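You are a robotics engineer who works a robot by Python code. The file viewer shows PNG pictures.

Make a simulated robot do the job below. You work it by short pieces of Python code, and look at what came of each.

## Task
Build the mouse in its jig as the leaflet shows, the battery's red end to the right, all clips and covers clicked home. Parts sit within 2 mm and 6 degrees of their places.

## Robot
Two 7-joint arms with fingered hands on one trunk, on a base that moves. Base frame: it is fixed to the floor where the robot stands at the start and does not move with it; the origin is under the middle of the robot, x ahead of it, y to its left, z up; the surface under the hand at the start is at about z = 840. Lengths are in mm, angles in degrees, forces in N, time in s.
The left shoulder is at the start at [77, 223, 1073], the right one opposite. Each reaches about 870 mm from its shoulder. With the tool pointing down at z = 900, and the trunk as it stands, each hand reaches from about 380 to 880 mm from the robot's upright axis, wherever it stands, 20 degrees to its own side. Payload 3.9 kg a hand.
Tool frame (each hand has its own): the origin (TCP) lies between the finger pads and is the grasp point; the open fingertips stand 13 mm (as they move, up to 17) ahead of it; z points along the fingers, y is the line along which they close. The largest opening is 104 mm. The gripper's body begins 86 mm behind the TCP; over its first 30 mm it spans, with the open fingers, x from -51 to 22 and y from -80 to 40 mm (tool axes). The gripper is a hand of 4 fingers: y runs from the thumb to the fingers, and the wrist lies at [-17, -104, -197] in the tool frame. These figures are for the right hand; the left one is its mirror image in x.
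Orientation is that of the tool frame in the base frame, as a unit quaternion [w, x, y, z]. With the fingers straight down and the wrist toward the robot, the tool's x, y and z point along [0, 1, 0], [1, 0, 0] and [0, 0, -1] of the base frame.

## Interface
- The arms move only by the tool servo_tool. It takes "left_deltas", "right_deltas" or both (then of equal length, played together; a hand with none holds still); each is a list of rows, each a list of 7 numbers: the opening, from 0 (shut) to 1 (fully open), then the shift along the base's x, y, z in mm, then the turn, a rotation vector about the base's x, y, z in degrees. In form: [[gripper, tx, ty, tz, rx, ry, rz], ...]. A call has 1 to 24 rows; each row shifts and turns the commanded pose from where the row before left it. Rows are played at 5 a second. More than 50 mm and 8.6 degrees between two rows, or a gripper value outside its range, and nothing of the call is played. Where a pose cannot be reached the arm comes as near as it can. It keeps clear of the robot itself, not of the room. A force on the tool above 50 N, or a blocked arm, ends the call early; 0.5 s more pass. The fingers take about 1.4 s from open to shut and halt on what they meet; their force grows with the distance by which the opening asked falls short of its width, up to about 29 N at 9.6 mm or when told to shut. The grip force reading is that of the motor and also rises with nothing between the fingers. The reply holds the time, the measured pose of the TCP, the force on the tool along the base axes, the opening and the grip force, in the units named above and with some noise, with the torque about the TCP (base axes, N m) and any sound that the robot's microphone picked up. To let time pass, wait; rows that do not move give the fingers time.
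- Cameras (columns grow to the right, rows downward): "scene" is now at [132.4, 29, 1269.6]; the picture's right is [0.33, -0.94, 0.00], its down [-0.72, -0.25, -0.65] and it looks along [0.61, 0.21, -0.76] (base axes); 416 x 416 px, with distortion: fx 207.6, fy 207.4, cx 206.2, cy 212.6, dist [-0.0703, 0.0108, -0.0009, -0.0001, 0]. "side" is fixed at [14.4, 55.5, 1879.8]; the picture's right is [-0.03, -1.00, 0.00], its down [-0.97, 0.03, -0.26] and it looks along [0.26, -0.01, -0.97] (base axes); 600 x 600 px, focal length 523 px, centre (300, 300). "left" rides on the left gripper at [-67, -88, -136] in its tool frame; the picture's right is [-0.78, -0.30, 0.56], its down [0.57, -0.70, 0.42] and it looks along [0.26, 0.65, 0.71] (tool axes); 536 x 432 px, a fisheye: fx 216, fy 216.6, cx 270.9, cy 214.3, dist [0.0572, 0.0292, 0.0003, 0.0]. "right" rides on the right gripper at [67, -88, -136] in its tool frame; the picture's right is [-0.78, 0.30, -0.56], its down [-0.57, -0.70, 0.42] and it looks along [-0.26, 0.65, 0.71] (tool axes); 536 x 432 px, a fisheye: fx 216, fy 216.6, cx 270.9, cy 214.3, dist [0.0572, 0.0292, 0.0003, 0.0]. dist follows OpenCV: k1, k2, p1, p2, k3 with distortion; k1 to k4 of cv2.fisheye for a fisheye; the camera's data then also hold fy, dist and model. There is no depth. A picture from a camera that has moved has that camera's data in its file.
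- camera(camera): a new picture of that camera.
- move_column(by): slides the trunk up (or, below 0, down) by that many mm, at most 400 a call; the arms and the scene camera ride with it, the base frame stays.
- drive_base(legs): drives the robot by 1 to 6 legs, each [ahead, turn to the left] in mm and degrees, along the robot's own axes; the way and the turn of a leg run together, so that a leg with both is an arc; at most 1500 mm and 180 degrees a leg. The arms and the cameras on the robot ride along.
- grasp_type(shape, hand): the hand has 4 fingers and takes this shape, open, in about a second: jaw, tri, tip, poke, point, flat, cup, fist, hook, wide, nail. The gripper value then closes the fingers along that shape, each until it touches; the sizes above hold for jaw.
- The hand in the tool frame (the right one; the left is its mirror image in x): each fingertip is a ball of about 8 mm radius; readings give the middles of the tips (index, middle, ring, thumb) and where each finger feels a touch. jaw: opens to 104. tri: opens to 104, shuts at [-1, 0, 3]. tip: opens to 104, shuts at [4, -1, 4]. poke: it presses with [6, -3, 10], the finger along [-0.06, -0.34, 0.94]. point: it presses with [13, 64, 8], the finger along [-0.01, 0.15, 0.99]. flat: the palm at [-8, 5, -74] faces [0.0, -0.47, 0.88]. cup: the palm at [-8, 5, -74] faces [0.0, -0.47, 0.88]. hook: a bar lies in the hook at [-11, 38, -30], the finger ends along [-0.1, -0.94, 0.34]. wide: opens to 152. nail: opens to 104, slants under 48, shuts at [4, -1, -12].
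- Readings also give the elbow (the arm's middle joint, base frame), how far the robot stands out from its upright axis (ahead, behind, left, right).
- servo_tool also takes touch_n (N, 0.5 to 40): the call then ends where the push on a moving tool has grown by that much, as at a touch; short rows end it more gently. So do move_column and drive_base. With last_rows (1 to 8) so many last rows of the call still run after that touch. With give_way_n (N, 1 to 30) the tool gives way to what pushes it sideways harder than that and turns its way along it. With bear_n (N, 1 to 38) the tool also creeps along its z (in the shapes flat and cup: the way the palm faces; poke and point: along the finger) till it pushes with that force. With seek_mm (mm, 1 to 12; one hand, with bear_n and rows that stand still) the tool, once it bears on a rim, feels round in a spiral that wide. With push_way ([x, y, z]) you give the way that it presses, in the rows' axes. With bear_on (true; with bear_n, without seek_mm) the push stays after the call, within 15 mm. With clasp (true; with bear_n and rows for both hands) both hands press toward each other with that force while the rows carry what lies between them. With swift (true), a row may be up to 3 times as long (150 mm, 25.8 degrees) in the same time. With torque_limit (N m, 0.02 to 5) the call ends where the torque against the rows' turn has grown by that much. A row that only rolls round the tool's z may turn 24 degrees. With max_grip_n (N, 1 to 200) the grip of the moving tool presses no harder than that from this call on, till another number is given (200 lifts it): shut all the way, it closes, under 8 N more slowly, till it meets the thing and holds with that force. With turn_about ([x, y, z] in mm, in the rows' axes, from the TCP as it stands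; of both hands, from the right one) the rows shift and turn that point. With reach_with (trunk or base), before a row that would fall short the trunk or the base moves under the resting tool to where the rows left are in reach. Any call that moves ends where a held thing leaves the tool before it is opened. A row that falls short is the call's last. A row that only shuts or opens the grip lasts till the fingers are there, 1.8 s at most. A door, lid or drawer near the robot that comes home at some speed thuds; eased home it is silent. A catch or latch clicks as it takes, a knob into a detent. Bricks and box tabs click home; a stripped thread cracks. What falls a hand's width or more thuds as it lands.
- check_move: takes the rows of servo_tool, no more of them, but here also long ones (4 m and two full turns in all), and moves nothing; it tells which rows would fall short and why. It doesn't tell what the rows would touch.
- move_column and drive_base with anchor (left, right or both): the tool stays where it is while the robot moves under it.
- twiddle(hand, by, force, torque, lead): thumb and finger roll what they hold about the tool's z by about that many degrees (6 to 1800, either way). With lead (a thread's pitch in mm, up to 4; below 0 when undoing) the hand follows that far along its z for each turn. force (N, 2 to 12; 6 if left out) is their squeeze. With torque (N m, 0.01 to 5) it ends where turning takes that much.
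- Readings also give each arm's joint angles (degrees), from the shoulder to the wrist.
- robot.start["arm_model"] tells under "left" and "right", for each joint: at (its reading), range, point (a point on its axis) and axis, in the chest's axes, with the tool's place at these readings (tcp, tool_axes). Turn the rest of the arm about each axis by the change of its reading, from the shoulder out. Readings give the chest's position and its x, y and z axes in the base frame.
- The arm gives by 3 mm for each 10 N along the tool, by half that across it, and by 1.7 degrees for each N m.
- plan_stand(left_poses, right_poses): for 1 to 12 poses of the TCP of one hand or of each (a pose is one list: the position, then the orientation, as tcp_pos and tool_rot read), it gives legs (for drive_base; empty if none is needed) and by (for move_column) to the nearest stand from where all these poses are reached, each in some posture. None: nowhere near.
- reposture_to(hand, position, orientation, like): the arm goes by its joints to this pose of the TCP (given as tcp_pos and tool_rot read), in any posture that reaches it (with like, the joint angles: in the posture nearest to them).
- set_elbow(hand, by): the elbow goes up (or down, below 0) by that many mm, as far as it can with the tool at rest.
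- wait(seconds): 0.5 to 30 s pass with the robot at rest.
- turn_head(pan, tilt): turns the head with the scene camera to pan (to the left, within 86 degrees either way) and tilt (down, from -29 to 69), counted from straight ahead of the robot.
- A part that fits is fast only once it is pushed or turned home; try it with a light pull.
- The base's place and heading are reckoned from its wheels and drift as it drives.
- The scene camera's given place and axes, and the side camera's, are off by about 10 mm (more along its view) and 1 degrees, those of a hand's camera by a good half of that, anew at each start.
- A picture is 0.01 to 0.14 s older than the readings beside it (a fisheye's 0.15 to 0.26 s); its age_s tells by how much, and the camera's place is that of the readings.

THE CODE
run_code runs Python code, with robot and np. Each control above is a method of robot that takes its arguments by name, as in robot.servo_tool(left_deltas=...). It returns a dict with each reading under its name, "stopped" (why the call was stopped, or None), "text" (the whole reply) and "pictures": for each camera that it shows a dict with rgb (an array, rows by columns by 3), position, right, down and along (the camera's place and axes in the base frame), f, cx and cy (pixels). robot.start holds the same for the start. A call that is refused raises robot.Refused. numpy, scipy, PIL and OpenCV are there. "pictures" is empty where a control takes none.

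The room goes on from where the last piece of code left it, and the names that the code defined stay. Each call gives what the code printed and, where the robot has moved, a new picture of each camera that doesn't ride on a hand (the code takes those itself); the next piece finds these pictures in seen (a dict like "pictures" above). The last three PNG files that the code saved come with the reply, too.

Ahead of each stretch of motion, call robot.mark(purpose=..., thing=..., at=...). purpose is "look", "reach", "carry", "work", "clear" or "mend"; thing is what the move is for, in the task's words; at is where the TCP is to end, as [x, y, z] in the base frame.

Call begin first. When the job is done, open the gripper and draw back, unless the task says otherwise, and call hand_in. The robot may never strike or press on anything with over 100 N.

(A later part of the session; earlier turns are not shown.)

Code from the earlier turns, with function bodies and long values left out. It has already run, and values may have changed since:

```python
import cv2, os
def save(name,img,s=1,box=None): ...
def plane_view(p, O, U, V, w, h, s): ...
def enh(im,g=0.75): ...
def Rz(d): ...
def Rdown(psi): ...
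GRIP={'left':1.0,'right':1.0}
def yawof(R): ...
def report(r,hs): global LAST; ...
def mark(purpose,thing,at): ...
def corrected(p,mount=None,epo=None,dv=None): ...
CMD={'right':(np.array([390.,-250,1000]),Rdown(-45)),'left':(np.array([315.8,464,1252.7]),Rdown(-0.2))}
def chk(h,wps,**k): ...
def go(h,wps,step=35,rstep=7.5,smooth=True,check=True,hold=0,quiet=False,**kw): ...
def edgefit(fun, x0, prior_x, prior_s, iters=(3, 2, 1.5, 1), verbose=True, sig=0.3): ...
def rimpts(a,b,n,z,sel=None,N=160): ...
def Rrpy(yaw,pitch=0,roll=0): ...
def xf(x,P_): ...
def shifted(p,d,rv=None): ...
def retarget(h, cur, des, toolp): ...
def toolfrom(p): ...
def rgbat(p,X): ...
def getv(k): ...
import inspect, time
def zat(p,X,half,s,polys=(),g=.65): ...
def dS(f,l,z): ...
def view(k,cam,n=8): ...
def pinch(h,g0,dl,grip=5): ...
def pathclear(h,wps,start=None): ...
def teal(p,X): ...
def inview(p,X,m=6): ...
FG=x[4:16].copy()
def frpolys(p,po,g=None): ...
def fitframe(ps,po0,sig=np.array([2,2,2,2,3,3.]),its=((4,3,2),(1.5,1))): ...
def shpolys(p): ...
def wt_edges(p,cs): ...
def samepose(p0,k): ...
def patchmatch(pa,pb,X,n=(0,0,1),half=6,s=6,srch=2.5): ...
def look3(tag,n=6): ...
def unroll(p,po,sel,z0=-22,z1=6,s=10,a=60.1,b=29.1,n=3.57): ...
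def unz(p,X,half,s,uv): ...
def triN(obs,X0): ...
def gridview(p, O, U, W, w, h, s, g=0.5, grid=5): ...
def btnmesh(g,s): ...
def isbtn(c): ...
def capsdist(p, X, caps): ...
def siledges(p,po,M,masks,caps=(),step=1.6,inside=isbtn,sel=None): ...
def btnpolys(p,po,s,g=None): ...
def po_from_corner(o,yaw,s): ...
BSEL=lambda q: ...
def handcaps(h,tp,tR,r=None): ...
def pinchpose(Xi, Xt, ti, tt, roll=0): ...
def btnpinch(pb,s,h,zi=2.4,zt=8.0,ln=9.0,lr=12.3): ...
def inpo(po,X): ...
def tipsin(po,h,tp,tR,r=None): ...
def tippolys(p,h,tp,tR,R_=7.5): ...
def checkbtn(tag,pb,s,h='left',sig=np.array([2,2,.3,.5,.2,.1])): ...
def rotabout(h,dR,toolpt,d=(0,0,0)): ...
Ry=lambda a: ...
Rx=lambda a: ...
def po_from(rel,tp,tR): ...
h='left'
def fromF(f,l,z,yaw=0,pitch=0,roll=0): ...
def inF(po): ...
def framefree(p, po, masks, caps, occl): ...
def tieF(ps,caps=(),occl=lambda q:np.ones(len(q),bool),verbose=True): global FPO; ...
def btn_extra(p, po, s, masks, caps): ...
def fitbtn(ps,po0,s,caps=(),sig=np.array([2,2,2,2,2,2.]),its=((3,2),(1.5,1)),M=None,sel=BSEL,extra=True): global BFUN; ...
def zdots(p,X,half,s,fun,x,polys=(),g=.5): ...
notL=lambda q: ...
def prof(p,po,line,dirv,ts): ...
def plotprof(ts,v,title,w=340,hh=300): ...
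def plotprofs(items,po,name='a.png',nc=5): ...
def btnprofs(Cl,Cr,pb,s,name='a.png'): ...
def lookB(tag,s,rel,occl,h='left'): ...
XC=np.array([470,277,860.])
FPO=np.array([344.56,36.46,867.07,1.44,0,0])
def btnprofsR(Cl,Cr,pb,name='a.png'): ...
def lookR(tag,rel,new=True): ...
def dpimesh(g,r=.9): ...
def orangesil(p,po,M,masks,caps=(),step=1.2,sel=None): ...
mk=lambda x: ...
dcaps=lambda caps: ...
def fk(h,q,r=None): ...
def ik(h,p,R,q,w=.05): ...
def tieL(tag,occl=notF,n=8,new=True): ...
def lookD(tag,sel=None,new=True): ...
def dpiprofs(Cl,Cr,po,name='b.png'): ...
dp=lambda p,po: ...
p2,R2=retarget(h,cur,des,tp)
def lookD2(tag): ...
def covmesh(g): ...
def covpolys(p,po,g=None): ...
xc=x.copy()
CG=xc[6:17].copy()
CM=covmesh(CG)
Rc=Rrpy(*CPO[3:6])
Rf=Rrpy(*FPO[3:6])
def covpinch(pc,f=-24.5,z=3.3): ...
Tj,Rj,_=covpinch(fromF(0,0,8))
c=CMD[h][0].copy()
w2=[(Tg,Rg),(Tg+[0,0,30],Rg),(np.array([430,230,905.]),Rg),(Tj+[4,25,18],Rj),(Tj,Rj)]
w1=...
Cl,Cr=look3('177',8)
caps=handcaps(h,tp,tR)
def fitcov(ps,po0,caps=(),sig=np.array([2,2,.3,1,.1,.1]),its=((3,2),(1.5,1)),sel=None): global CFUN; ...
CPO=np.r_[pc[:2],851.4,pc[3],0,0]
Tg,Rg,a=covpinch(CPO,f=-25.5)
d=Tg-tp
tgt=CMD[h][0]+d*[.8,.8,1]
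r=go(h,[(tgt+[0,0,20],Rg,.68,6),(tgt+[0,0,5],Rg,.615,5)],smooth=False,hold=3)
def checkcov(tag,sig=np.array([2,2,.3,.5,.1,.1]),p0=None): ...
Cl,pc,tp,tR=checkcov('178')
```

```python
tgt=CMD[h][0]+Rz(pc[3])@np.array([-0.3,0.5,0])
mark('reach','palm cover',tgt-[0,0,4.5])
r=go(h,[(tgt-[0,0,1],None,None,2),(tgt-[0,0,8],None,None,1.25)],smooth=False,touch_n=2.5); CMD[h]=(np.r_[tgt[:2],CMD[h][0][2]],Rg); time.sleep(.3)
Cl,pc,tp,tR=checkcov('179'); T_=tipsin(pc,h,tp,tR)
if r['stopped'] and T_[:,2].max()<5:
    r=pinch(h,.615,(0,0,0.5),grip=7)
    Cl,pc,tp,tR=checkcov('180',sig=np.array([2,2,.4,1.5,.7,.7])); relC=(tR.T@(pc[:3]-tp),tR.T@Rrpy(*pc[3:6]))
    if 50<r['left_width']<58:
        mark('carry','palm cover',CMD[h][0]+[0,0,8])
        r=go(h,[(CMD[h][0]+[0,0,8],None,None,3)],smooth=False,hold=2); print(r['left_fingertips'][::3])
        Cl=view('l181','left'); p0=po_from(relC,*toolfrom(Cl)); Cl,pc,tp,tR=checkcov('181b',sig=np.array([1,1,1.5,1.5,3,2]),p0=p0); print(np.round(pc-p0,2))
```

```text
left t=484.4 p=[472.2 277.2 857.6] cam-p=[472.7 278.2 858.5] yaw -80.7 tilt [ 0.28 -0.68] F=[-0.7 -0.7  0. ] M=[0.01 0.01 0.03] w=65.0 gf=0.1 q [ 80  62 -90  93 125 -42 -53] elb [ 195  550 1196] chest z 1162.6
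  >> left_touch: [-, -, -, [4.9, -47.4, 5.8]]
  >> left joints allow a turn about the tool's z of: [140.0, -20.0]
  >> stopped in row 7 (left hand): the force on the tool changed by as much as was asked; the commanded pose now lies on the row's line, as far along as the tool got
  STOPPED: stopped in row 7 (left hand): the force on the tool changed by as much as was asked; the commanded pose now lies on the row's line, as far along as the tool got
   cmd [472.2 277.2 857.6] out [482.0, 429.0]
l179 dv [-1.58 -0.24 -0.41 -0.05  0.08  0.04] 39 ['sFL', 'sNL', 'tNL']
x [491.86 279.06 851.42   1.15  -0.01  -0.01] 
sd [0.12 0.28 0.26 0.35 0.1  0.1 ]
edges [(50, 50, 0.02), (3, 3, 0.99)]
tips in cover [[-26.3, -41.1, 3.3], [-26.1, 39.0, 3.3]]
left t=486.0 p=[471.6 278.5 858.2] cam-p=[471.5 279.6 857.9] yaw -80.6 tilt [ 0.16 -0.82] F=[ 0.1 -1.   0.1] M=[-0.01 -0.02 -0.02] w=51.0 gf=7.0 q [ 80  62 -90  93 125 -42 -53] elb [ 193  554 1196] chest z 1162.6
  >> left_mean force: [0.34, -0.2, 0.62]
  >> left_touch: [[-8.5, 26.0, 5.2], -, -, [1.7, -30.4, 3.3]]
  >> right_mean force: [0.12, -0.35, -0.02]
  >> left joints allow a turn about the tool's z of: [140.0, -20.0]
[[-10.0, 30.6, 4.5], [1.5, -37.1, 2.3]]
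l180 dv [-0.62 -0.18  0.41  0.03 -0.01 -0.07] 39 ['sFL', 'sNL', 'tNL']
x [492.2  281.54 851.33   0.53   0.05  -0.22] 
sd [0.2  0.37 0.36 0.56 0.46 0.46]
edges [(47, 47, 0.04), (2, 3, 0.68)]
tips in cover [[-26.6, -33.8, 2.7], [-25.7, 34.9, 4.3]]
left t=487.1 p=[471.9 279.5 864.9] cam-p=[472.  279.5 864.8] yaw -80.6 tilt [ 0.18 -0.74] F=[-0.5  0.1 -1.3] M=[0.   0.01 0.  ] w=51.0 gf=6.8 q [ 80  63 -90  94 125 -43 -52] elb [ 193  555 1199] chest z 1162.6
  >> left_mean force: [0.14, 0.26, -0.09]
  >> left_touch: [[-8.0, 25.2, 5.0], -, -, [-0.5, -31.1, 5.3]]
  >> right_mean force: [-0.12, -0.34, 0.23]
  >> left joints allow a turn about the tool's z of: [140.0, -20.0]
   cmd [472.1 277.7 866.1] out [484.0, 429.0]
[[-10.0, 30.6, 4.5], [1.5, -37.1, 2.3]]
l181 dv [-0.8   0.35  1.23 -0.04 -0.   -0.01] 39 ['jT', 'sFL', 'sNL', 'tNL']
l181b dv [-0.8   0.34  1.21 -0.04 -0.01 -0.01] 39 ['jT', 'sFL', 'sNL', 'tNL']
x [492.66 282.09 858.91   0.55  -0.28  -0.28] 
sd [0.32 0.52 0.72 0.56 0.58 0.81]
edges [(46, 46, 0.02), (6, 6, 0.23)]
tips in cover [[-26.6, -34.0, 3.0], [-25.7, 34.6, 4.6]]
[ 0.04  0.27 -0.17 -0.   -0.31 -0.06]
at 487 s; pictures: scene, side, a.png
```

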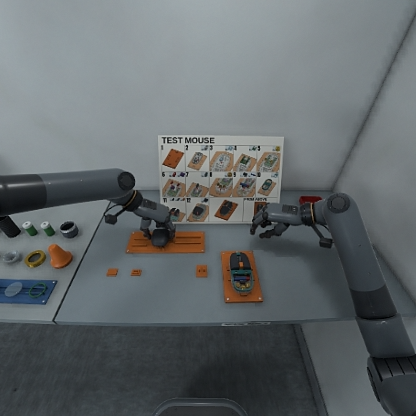

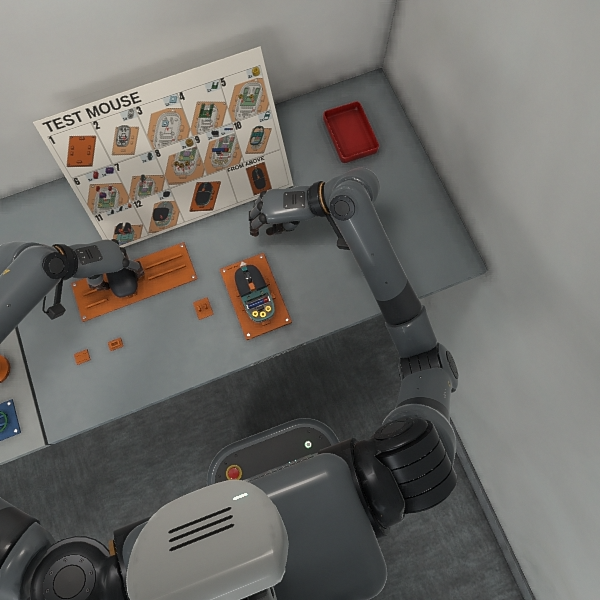

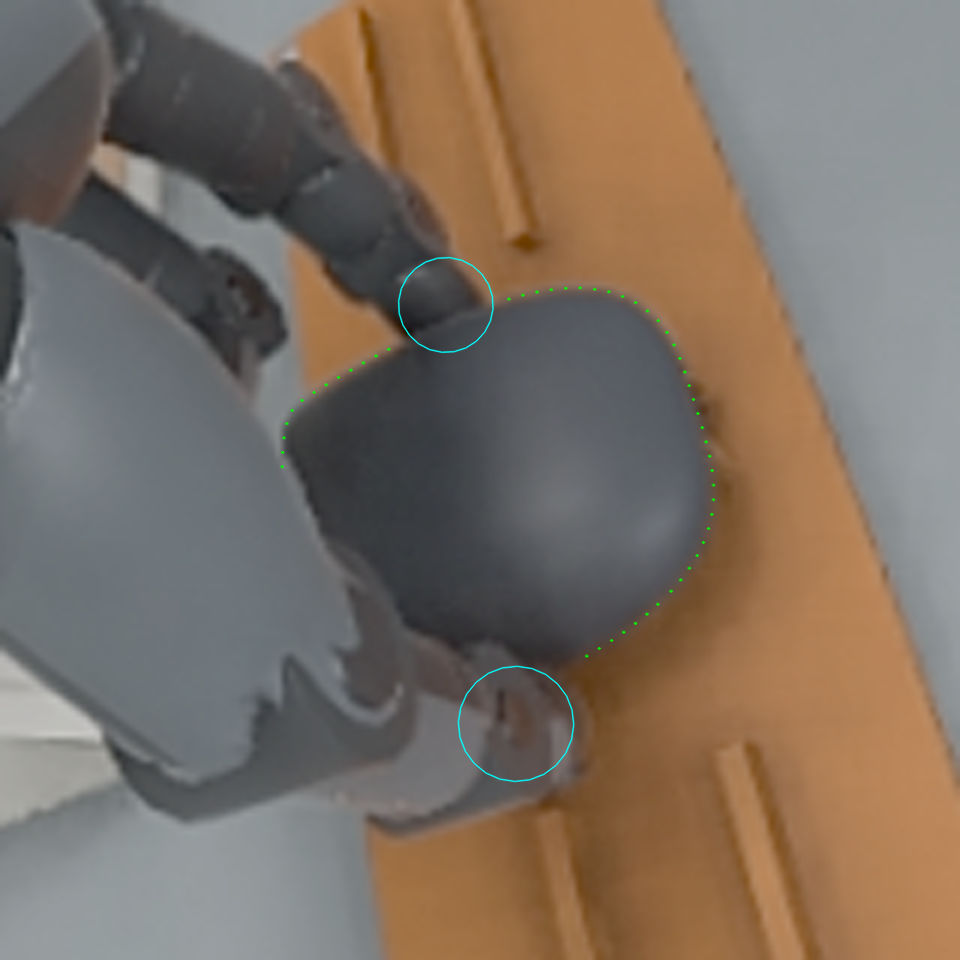

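```python
relC=(tR.T@(pc[:3]-tp),tR.T@Rrpy(*pc[3:6]))
des=fromF(-3,0,9,0,0,0); cur=pc.copy(); cur[4:]*=.5
p1,R1=retarget(h,cur,des,tp); p1=p1-(CMD[h][0]-tp)+[1.0,-1.8,.6]; print(p1,yawof(R1))
c=CMD[h][0].copy(); d=p1-c; d[2]=0; n=d/np.linalg.norm(d)
wps=[(c+n*4+[0,0,18],None,None,9),(np.r_[(c+n*50)[:2],900],None,None,26),(p1+[-2,45,22],R1,None,30),(p1+[-4,10,15],R1,None,18),(p1+[-2,0,7],R1,None,8),(p1,R1,None,4)]
if chk(h,wps):
    mark('carry','palm cover',p1); r=go(h,wps,hold=3); print(r['left_fingertips'][::3])
    Cl,Cr=look3('182',10); tp,tR=toolfrom(Cl); caps=handcaps(h,tp,tR); p0=po_from(relC,tp,tR); print(inF(p0))
    X=xf(FPO,np.array([-10,0,5.]))
    save('a.png',zat(Cl,X,100,5,covpolys(Cl,p0)+frpolys(Cl,FPO)[:2],g=.5)); save('b.png',zat(Cr,X,83,6,covpolys(Cr,p0)+frpolys(Cr,FPO)[:2],g=.5))
```

```text
[322.04393048  31.97435101 883.84806392] -79.62295444235832
19 rows: every row is in reach
left t=491.6 p=[323.2  32.3 881.7] cam-p=[322.5  32.7 884.5] yaw -79.6 tilt [ 0.18 -0.93] F=[ 0.5 -0.2  0.5] M=[-0.    0.02  0.  ] w=50.7 gf=7.1 q [  97   42 -106  118   68  -22   30] elb [ 244  447 1240] chest z 1162.6
  >> left_mean force: [-0.19, 0.46, -0.29]
  >> left_touch: [[-9.4, 25.9, 5.4], -, -, [0.2, -29.9, 4.1]]
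  >> right_mean force: [-0.21, -0.04, -0.54]
  >> left joints allow a turn about the tool's z of: [0.0, -150.0]
   cmd [322.   32.  883.8] out [370.0, 429.0]
[[-10.0, 30.6, 4.5], [1.5, -37.1, 2.3]]
l182 dv [-1.03 -0.06 -0.27  0.02 -0.   -0.  ] 8 ['sNL', 'sNR', 'tNR']
r182 dv [ 0.18  1.36 -0.07 -0.08  0.09  0.02] 24 ['sFR', 'sNR', 'tNR']
[-2.57 -1.14  9.97  0.04 -0.26 -0.41]
at 492 s; pictures: scene, side, a.png, b.png
```

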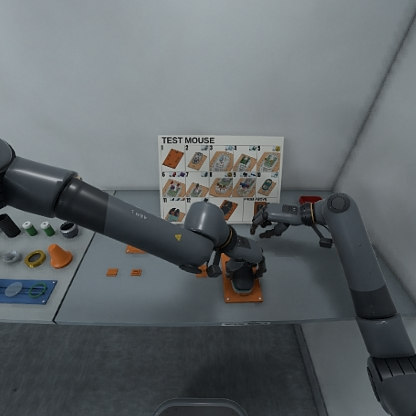

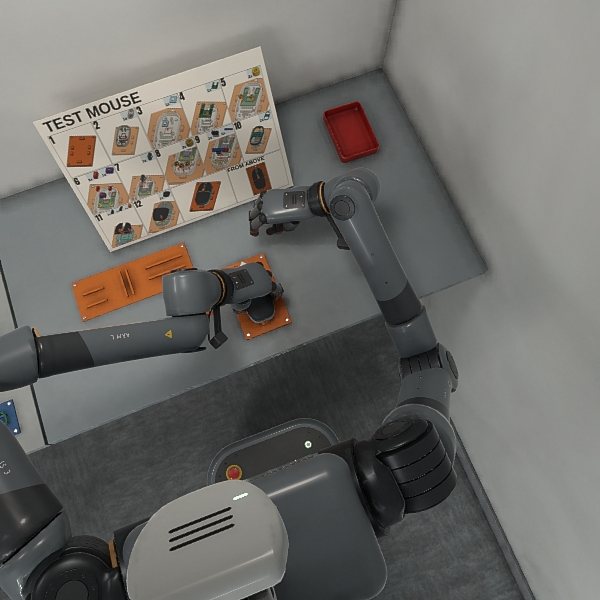

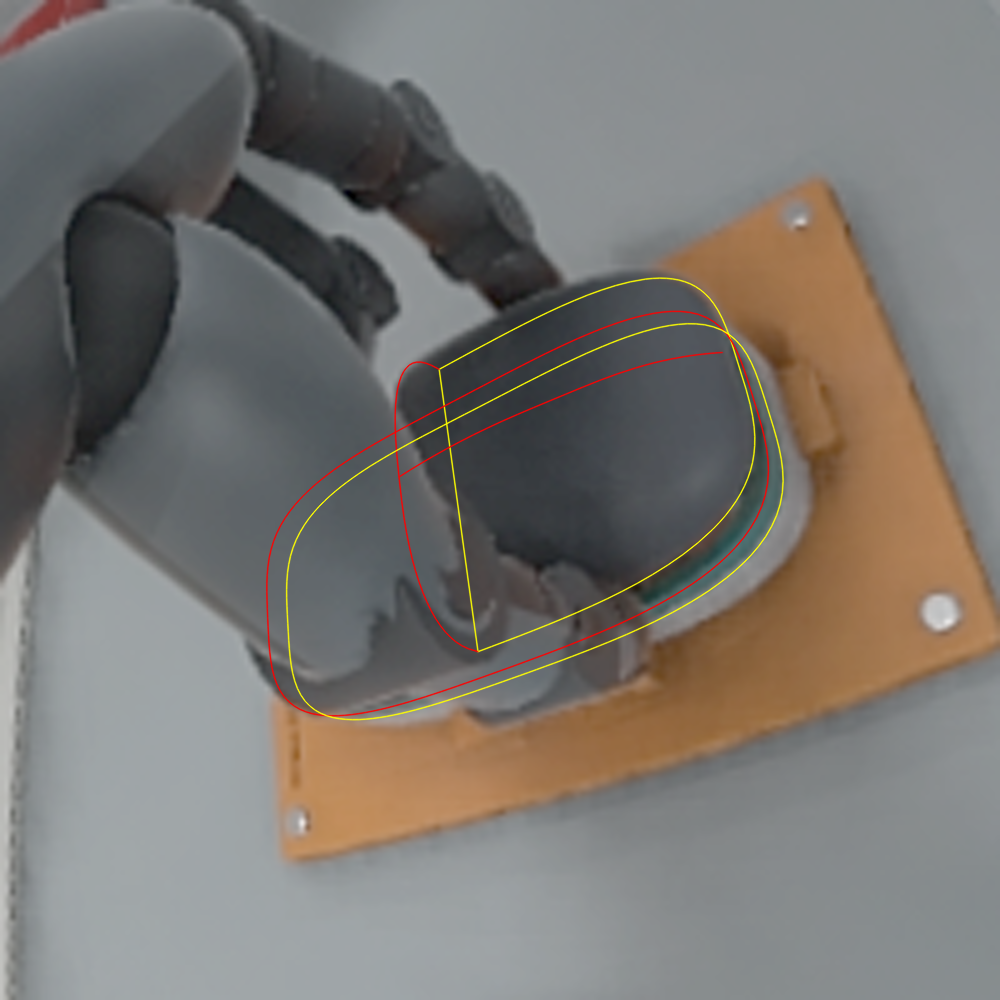

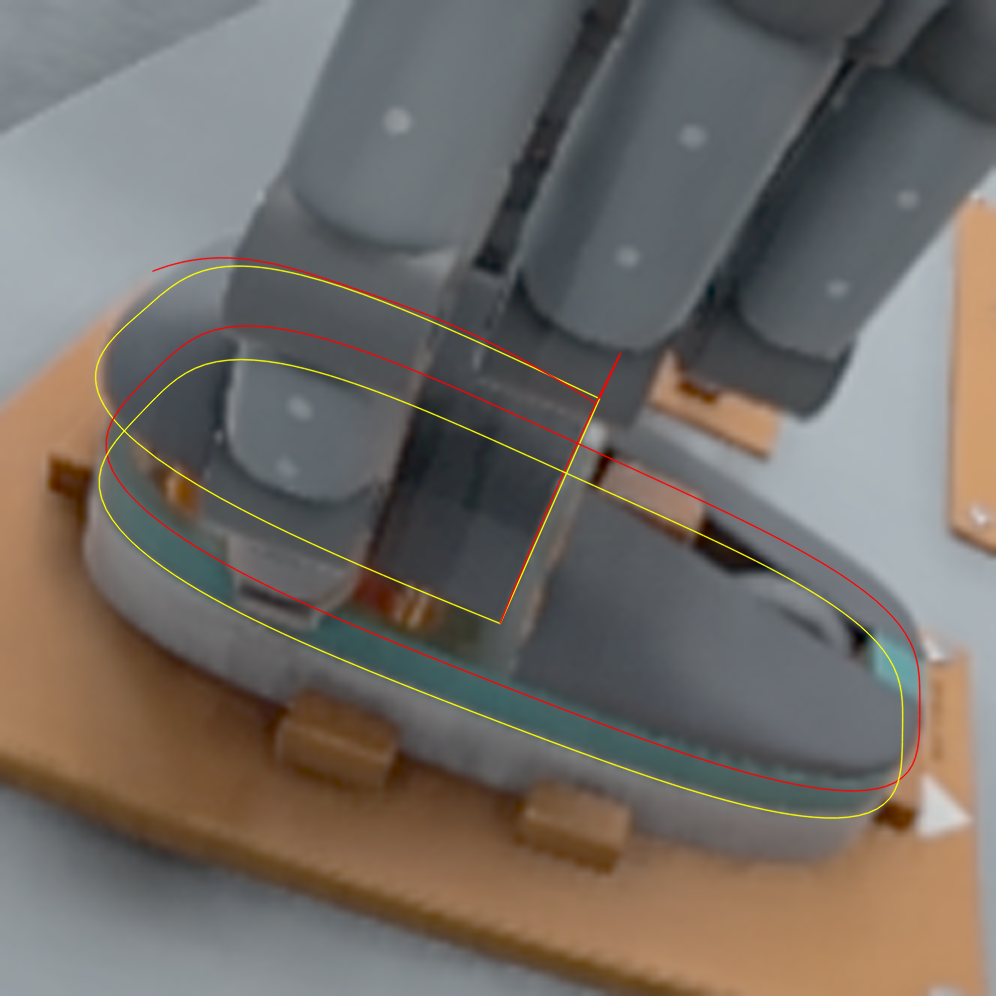

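```python
def seam_edges(p,po,masks,caps):
    U=[xf(po,w) for w in rimpts(FG[0],FG[1],FG[2],-FG[4])]
    if 'U' not in masks:
        n=U[1]-U[0]; near=((p['position']-U[0])*n).sum(1)>25; up=np.array([0,0,1.])
        masks['U']=near&inview(p,U[0])&(capsdist(p,U[0],caps)>1)&(teal(p,U[0]+up*3)>.17)&(teal(p,U[0]-up*3.5)<.12)&(rgbat(p,U[0]-up*3.5).mean(1)>35)
    m=masks['U']; return [(p,U[0][m],U[0][m]-[0,0,1.],U[2][m],'t',-1)] if m.sum()>3 else []
def tieC(tag,new=True,n=10):
    global FPO
    ps=look3(tag,n) if new else [corrected(getv(c+tag)) for c in 'lr']; tp,tR=toolfrom(ps[0]); caps=handcaps(h,tp,tR); ps[1]=shifted(ps[1],np.array([.09,-.03,-.13]))
    ms=[{},{}]; x0=np.r_[FPO[[0,1,3]],np.zeros(6)]; mk=lambda x:np.r_[x[:2],FPO[2],x[2],0,0]
    fun=lambda x:seam_edges(shifted(ps[0],x[3:6]),mk(x),ms[0],caps)+seam_edges(shifted(ps[1],x[6:]),mk(x),ms[1],caps)
    x=edgefit(fun,x0,x0,np.array([.3,.3,.3,.5,.5,.4,.1,.1,.1]),iters=(2,1.2,1),verbose=False)
    print('mouse moved',np.round(x[:3]-x0[:3],2),'cams',np.round(x[3:],2),[len(e[1]) for e in fun(x)]); FPO=mk(x); return shifted(ps[0],x[3:6]),shifted(ps[1],x[6:])
# reference: the seam model against the unobstructed view
pr=shifted(corrected(getv('r177')),np.array([.09,-.03,-.13])); F0=FPO.copy()
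print(np.round(fitframe([pr],FPO,sig=np.array([1,1,.05,1,.02,.02]))-FPO,2))
m={}; print('seam only',np.round(edgefit(lambda x:seam_edges(pr,x,m,()),FPO,FPO,np.array([1,1,.05,1,.02,.02]),verbose=False)-FPO,2))
Cl,Cr=tieC('182',False); tp,tR=toolfrom(Cl); caps=handcaps(h,tp,tR); p0=po_from(relC,tp,tR); print(inF(p0))
W=lambda q:tp+tR@np.array(q,float)
caps2=caps+[(W([11,0,-50]),W([11,42,-45]),12),(W([11,42,-45]),W([11,45,-90]),13),(W([30,-5,-60]),W([30,40,-55]),12),(W([0,-50,-30]),W([10,-40,-90]),26)]
pc=fitcov([Cl,Cr],p0,caps2,sig=np.array([1,1,1,1,1,1.])); print(inF(pc))
def covprofs(Cl,Cr,po,name='c.png'):
    L=np.linspace; o=lambda f,s:np.c_[f,s*29.05*(1-np.abs(f/60.1)**3.57)**(1/3.57),0*f]; t=L(-12,12,15); rear=np.c_[-60.1*(1-np.abs(t/29.05)**3.57)**(1/3.57),t,0*t]
    items=[('R front (f)',Cr,np.c_[np.zeros(10),L(-27.5,-19,10),L(2,9,10)],(1,0,0)),('R outer f-2..-14 (l)',Cr,o(L(-14,-2,15),-1),(0,1,0)),('R outer f-40..-50 (l)',Cr,o(L(-50,-40,15),-1),(0,1,0)),('L outer f-36..-48 (l)',Cl,o(L(-48,-36,15),1),(0,1,0)),('L rear (f)',Cl,rear,(1,0,0))]
    plotprofs(items,po,name)
covprofs(Cl,Cr,pc); X=xf(pc,np.array([-28,0,0.]))
save('a.png',zdots(Cl,X,70,7,CFUN,pc,g=.45)); save('b.png',zdots(Cr,X,62,8,CFUN,pc,g=.45))
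```

```text
x [344.82  36.88 867.07   1.08   0.     0.  ] 
sd [0.09 0.1  0.05 0.19 0.02 0.02]
edges [(22, 22, 0.12), (42, 42, 0.25), (35, 35, 0.25), (8, 8, 0.12), (8, 8, 0.13)]
[-0.62  0.26  0.   -0.39  0.    0.  ]
seam only [-0.1   0.13  0.    0.55 -0.   -0.  ]
mouse moved [-0.18  0.07  0.4 ] cams [ 0.1   0.4  -0.08  0.02 -0.02 -0.02] [25, 37]
[-2.28 -0.8   9.89 -0.36 -0.26 -0.41]
x [343.22  35.84 876.6    2.22  -1.21  -1.04] 
sd [0.1  0.21 0.35 0.44 0.47 0.71]
edges [(10, 10, 0.13), (19, 19, 0.11), (11, 11, 0.15), (16, 16, 0.28)]
[-2.06 -0.78  9.53  0.35 -1.21 -1.04]
at 492 s; pictures: c.png, a.png, b.png
```

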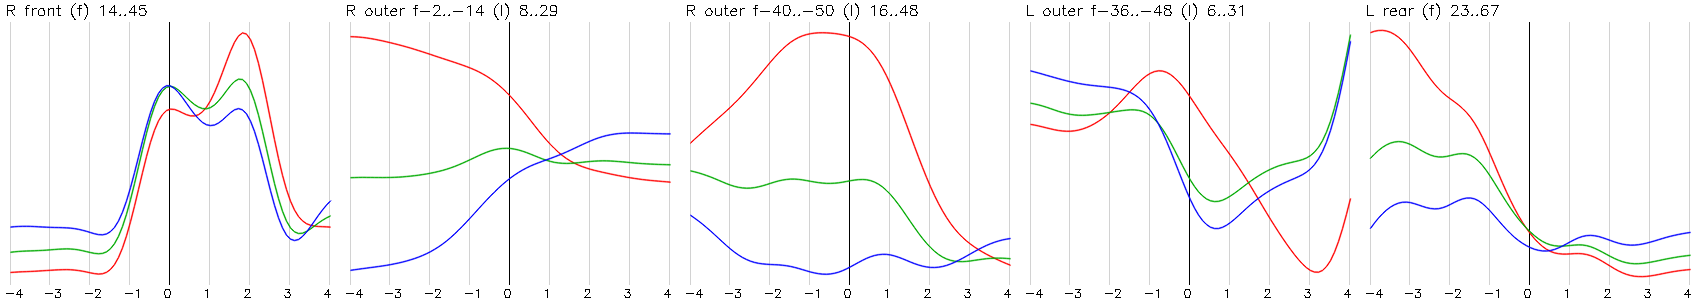

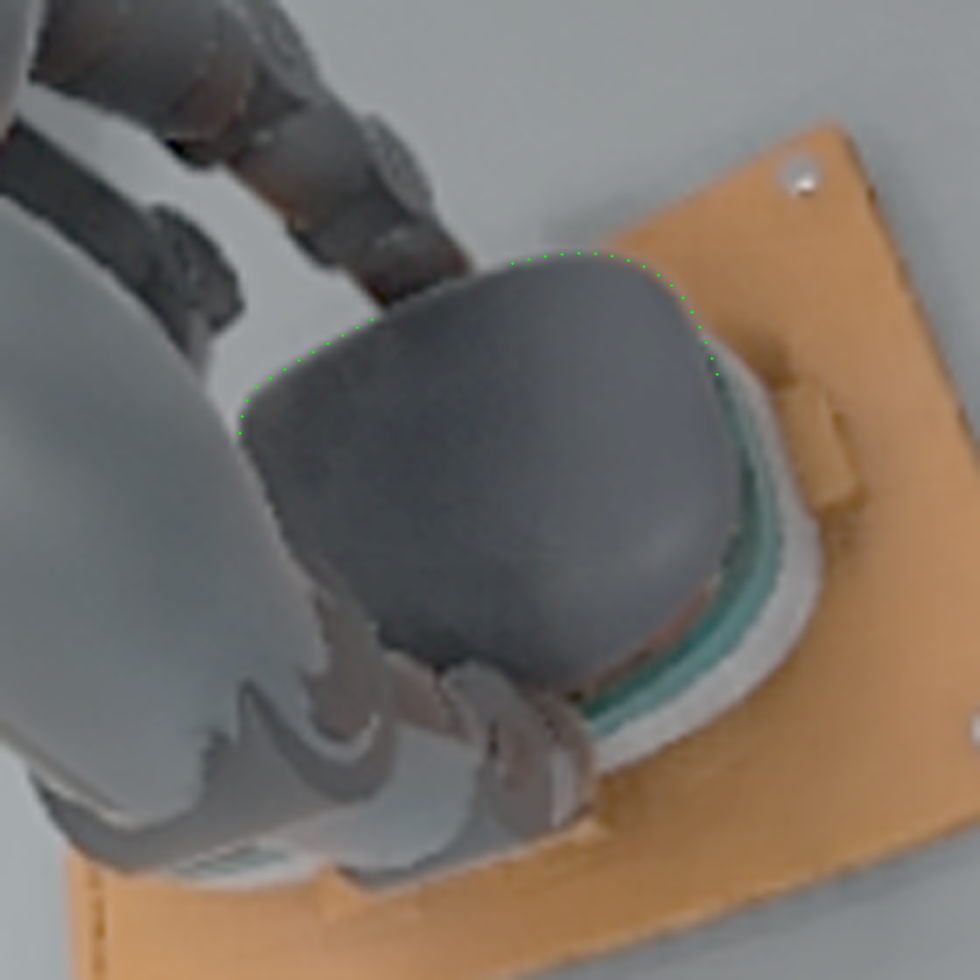

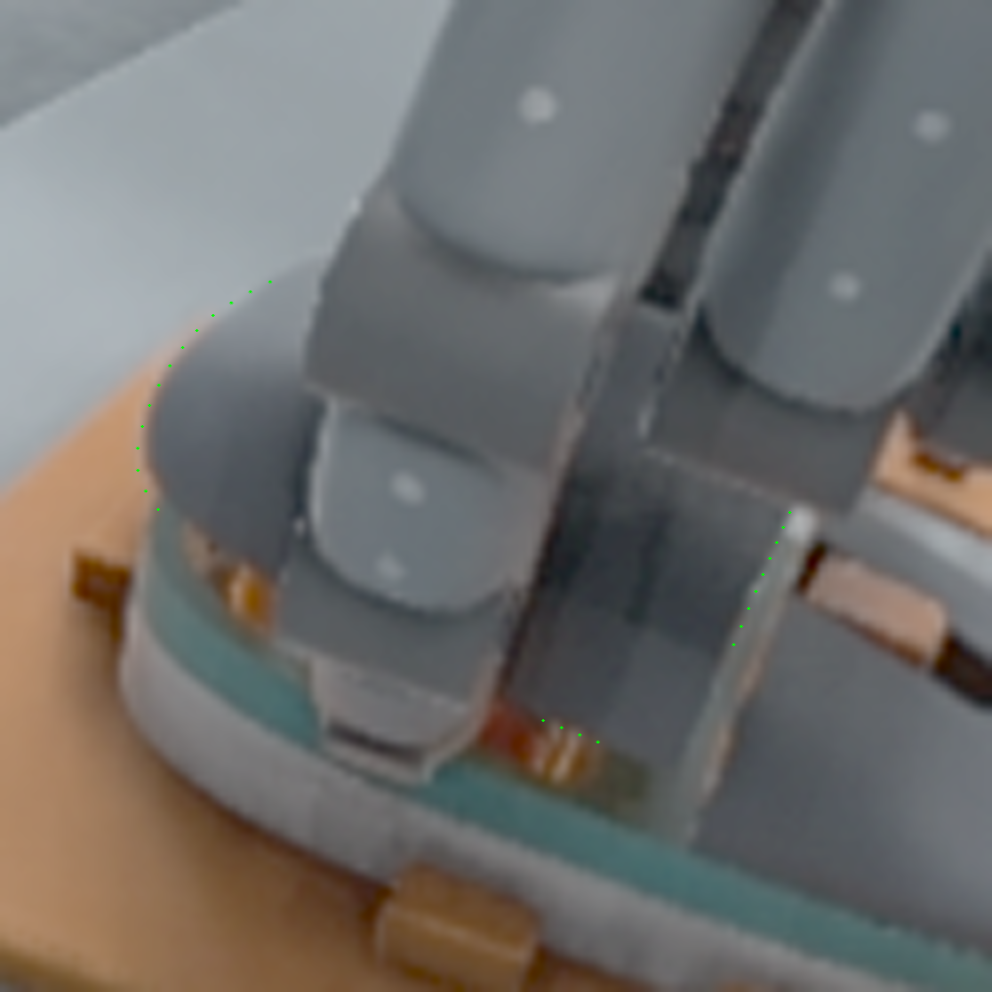

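```python
Cl,Cr=tieC('183')
tp,tR=toolfrom(Cl); p0=po_from(relC,tp,tR); print(inF(p0), FPO)
caps2=handcaps(h,tp,tR)
pc=fitcov([Cl,Cr],p0,caps2,sig=np.array([2,2,1,1,1,1])); print(inF(pc))
from PIL import Image
Image.fromarray(np.vstack([cv2.resize(enh(Cl['rgb'],.6),None,fx=1.8,fy=1.8,interpolation=cv2.INTER_CUBIC),cv2.resize(enh(Cr['rgb'],.6),None,fx=1.8,fy=1.8,interpolation=cv2.INTER_CUBIC)])).save('a.png')
```

```text
l183 dv [-1.04 -0.07 -0.29  0.02 -0.   -0.  ] 8 ['sNL', 'sNR', 'tNR']
r183 dv [ 0.18  1.37 -0.07 -0.08  0.09  0.02] 24 ['sFR', 'sNR', 'tNR']
mouse moved [-0.12 -0.04  0.14] cams [ 0.25  0.39 -0.06  0.   -0.01 -0.01] [24, 38]
[-2.01 -0.77  9.9  -0.5  -0.26 -0.41] [345.13013807  36.64474812 867.07         2.01690947   0.           0.        ]
x [343.29  35.78 876.5    2.1   -1.    -1.14] 
sd [0.1  0.19 0.23 0.43 0.42 0.47]
edges [(10, 10, 0.1), (18, 18, 0.07), (11, 11, 0.16), (18, 18, 0.37)]
[-1.86 -0.8   9.43  0.08 -1.   -1.14]
at 492 s; pictures: a.png
```

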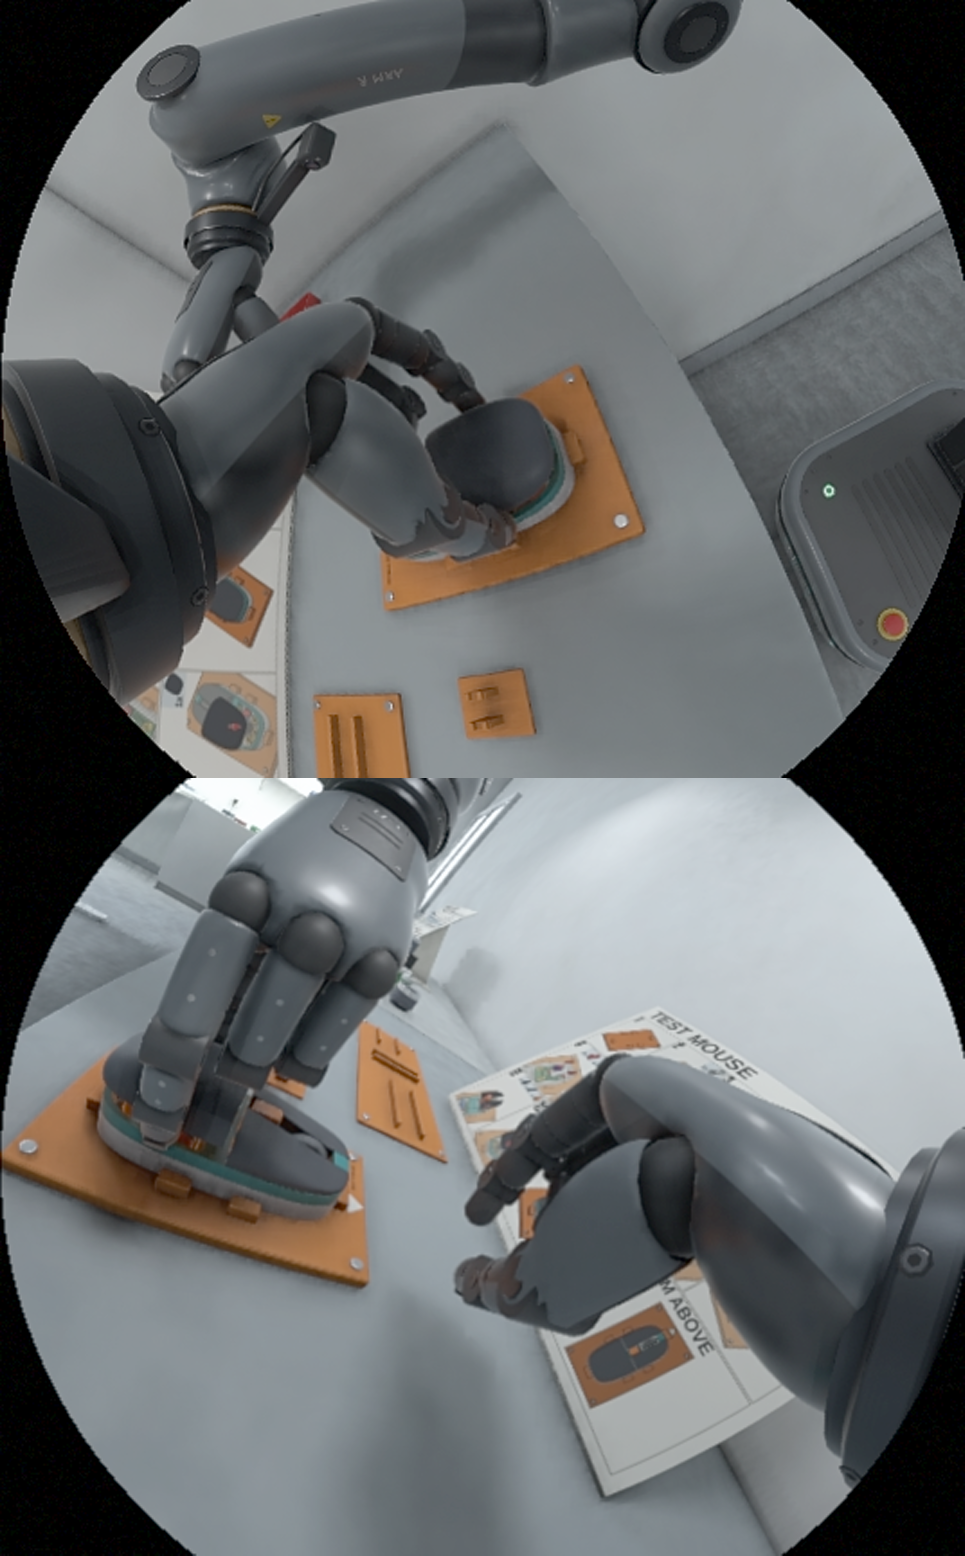

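```python
FPO[3]=1.8
cur=pc.copy(); cur[:3]=(pc[:3]+p0[:3])/2; cur[3]=FPO[3]; cur[4:]=[-0.7,-0.8]
des=fromF(-0.05,0,4.7)
c,R2=retarget(h,cur,des,tp); print(inF(cur),c-CMD[h][0])
mark('carry','palm cover',c)
r=go(h,[(c+[0,0,2.5],R2,None,3),(c,R2,None,2)],smooth=False,hold=3,touch_n=2.5)
Cl,Cr=tieC('184'); FPO[3]=1.8
tp,tR=toolfrom(Cl); p0=po_from(relC,tp,tR); print(inF(p0), FPO)
caps2=handcaps(h,tp,tR)
pc=fitcov([Cl,Cr],p0,caps2,sig=np.array([2,2,1,1,1,1])); print(inF(pc))
covprofs(Cl,Cr,pc)
X=xf(FPO,np.array([-20,0,5.]))
save('a.png',np.hstack([zat(Cl,X,60,7,covpolys(Cl,pc)),zat(Cr,X,60,7,covpolys(Cr,pc))]))
save('b.png',np.hstack([zat(Cl,X,60,7),zat(Cr,X,60,7)]))
```

```text
[-1.94 -0.79  9.66  0.   -0.7  -0.8 ] [ 1.95450552  0.74903729 -4.72895333]
left t=493.2 p=[325.1  33.4 877.2] cam-p=[323.9  33.7 880.4] yaw -79.7 tilt [-0.26 -0.21] F=[-0.  -0.3  0.1] M=[-0.   -0.01  0.01] w=50.7 gf=6.9 q [  99   41 -107  117   70  -22   29] elb [ 247  440 1244] chest z 1163.3
  >> left_mean force: [0.0, -0.22, -0.12]
  >> left_touch: [[-9.6, 24.9, 5.2], -, -, [0.3, -30.8, 3.8]]
  >> right_mean force: [0.07, -0.16, 0.01]
  >> left joints allow a turn about the tool's z of: [0.0, -150.0]
   cmd [324.   32.7 879.1] out [363.0, 429.0]
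l184 dv [-0.66  0.34 -0.17  0.03  0.02 -0.  ] 8 ['sNL', 'sNR', 'tNR']
r184 dv [ 0.08  1.49 -0.06 -0.08  0.09  0.02] 24 ['sFR', 'sNR', 'tNR']
mouse moved [-0.07  0.05  0.21] cams [ 0.05  0.39 -0.09  0.01 -0.02 -0.02] [19, 35]
[-0.46  0.67  5.72 -0.3   0.19  0.33] [345.06415972  36.69688386 867.07         1.8          0.           0.        ]
x [343.82  38.09 872.16   2.85  -0.73  -0.85] 
sd [0.11 0.29 0.37 0.54 0.52 0.57]
edges [(11, 11, 0.21), (14, 14, 0.13), (17, 17, 0.25), (12, 12, 0.25), (5, 5, 0.23)]
[-1.2   1.44  5.09  1.05 -0.73 -0.85]
at 493 s; pictures: scene, side, c.png, a.png, b.png
```

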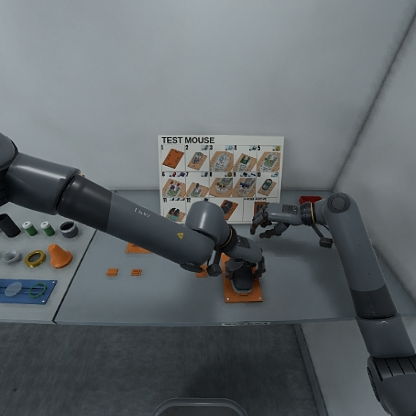

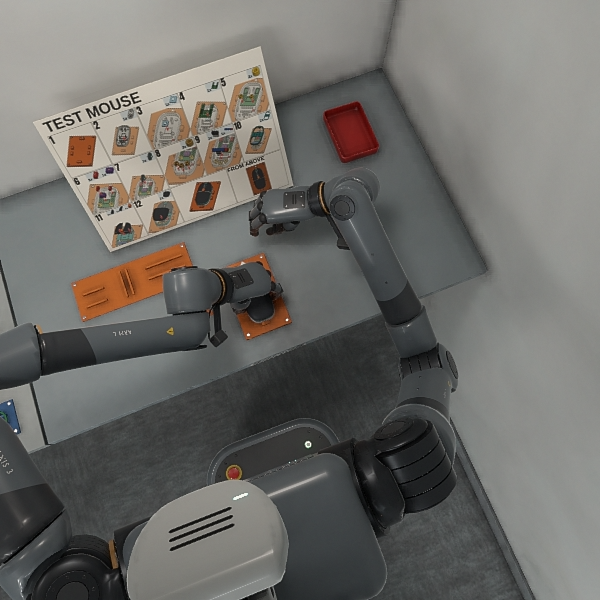

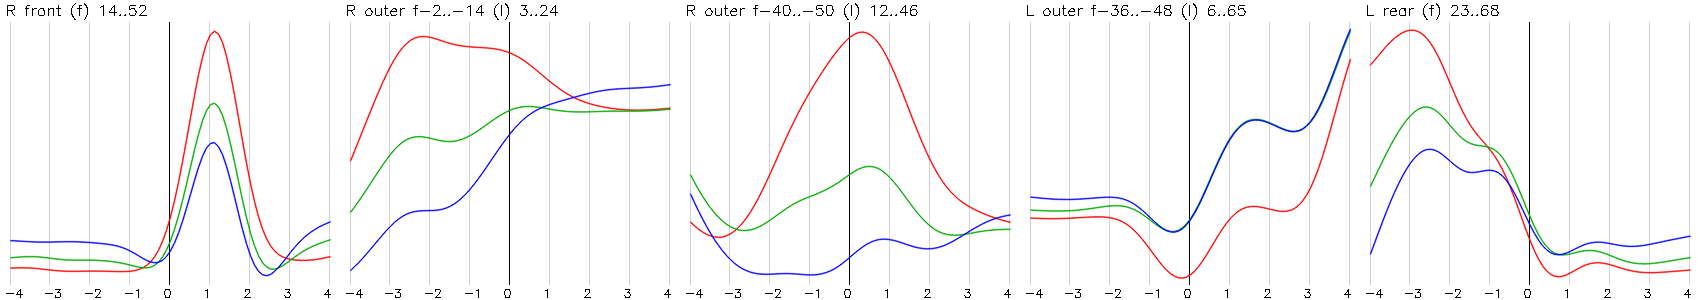

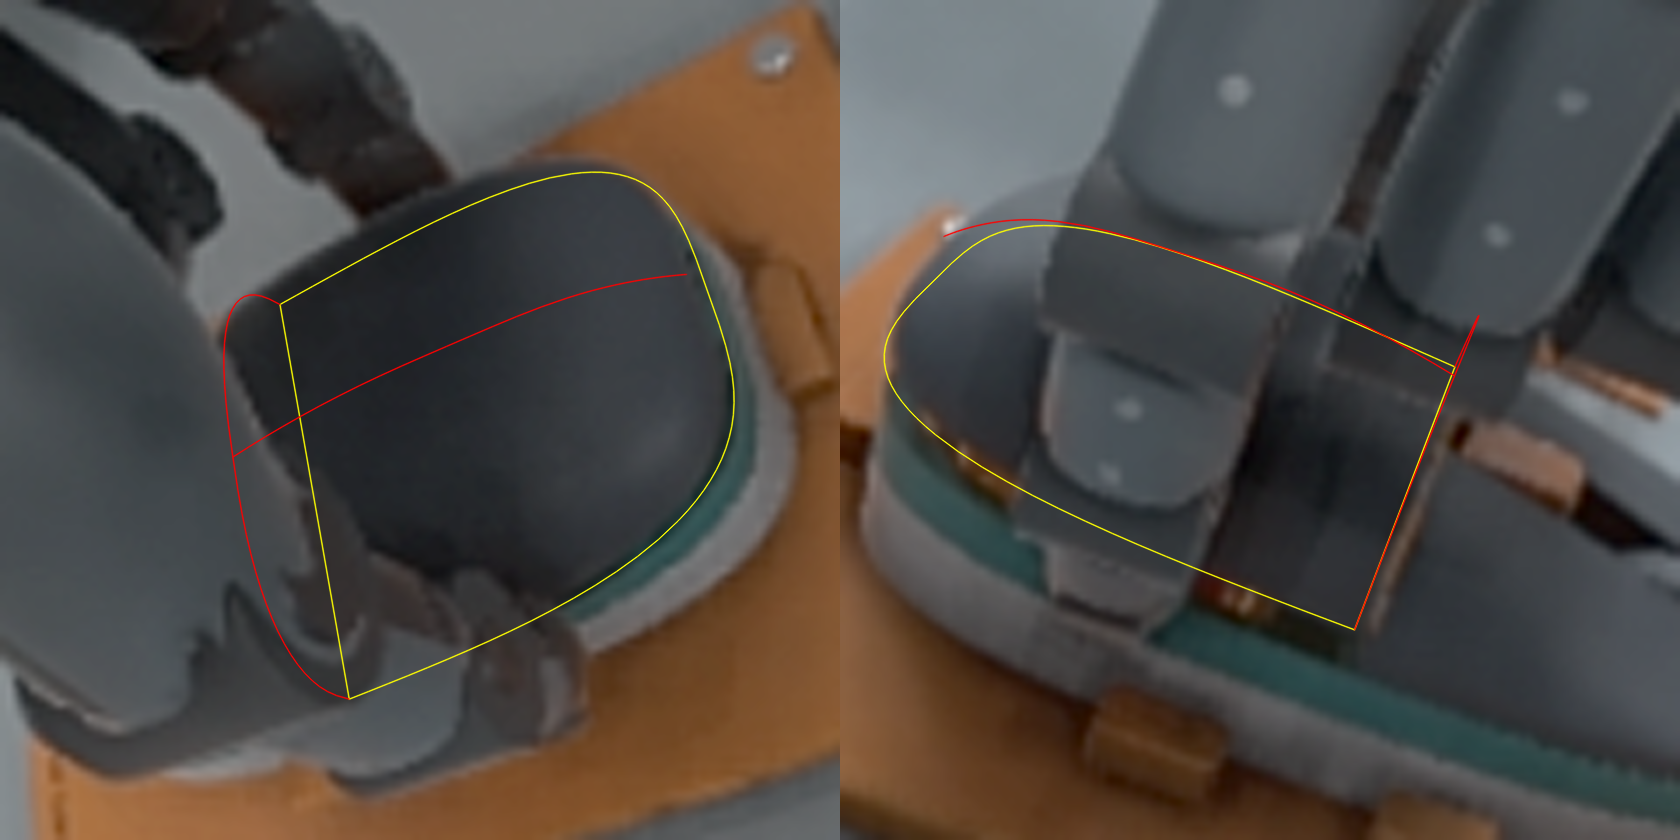

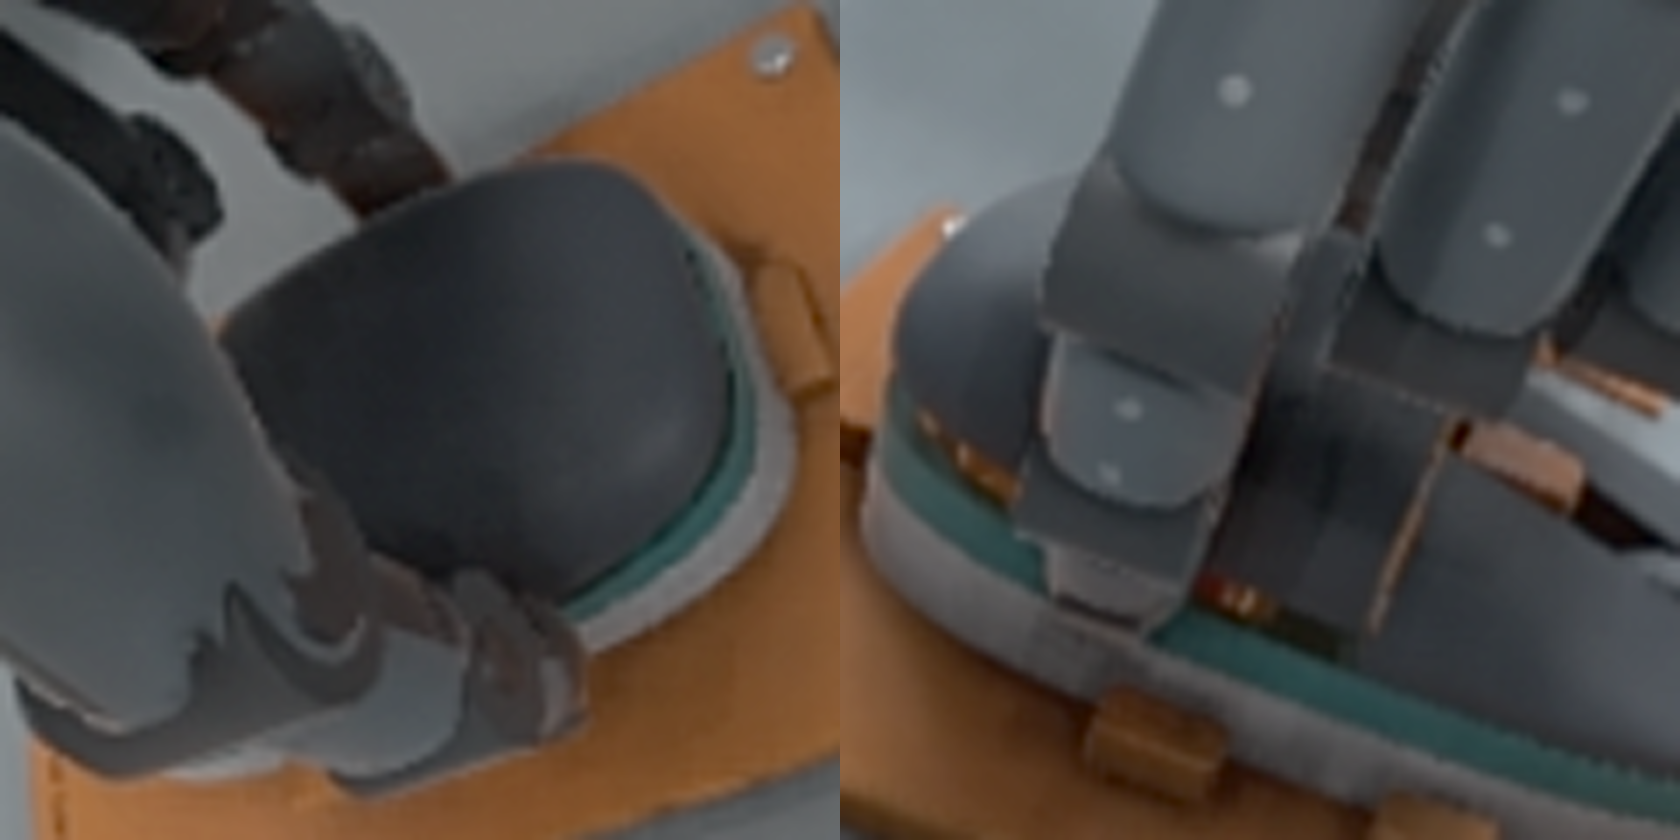

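```python
c=CMD[h][0]+dS(0.45,-0.75,0)+[0,0,-1.4]; print(c-CMD[h][0])
mark('carry','palm cover',c)
r=go(h,[(c,None,None,2)],smooth=False,hold=3,touch_n=2.5)
Cl,Cr=tieC('185'); FPO[3]=1.8
tp,tR=toolfrom(Cl); p0=po_from(relC,tp,tR); print(inF(p0), FPO)
caps2=handcaps(h,tp,tR)
pc=fitcov([Cl,Cr],p0,caps2,sig=np.array([2,2,1,1,1,1])); print(inF(pc))
covprofs(Cl,Cr,p0)
X=xf(FPO,np.array([-20,0,5.]))
save('a.png',np.hstack([zat(Cl,X,60,7,covpolys(Cl,p0)),zat(Cr,X,60,7,covpolys(Cr,p0))]))
save('b.png',np.hstack([zat(Cl,X,60,7),zat(Cr,X,60,7)]))
```

```text
[ 0.46021337 -0.74377662 -1.4       ]
left t=494.2 p=[325.8  33.7 877.4] cam-p=[325.1  33.7 877.3] yaw -79.6 tilt [-0.3  -0.07] F=[ 0.6  0.1 -0.3] M=[ 0.05  0.   -0.03] w=50.6 gf=7.6 q [  98   41 -107  117   70  -22   29] elb [ 247  441 1241] chest z 1163.3
  >> left_mean force: [0.0, 0.25, 0.03]
  >> left_touch: [[-8.5, 25.1, 4.9], -, -, [0.8, -30.7, 3.9]]
  >> right_mean force: [0.21, 0.28, 0.2]
  >> left joints allow a turn about the tool's z of: [0.0, -150.0]
   cmd [324.5  32.  877.7] out [363.0, 429.0]
l185 dv [-1.63  0.01  0.59  0.02 -0.02 -0.03] 8 ['sNL', 'sNR', 'tNR']
r185 dv [ 0.2   1.47 -0.05 -0.08  0.09  0.02] 24 ['sFR', 'sNR', 'tNR']
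mouse moved [-0.04  0.04  0.18] cams [-0.01  0.37 -0.09  0.   -0.02 -0.02] [17, 37]
[-0.22  0.21  3.42 -0.27  0.19  0.46] [345.02858578  36.73697385 867.07         1.8          0.           0.        ]
x [344.67  36.05 869.16   1.2   -0.51   0.9 ] 
sd [0.09 0.19 0.29 0.37 0.34 0.54]
edges [(12, 12, 0.14), (13, 13, 0.14), (18, 20, 0.13), (11, 12, 0.13), (11, 11, 0.15), (5, 5, 0.15)]
[-0.38 -0.68  2.09 -0.6  -0.51  0.9 ]
at 494 s; pictures: scene, side, c.png, a.png, b.png
```

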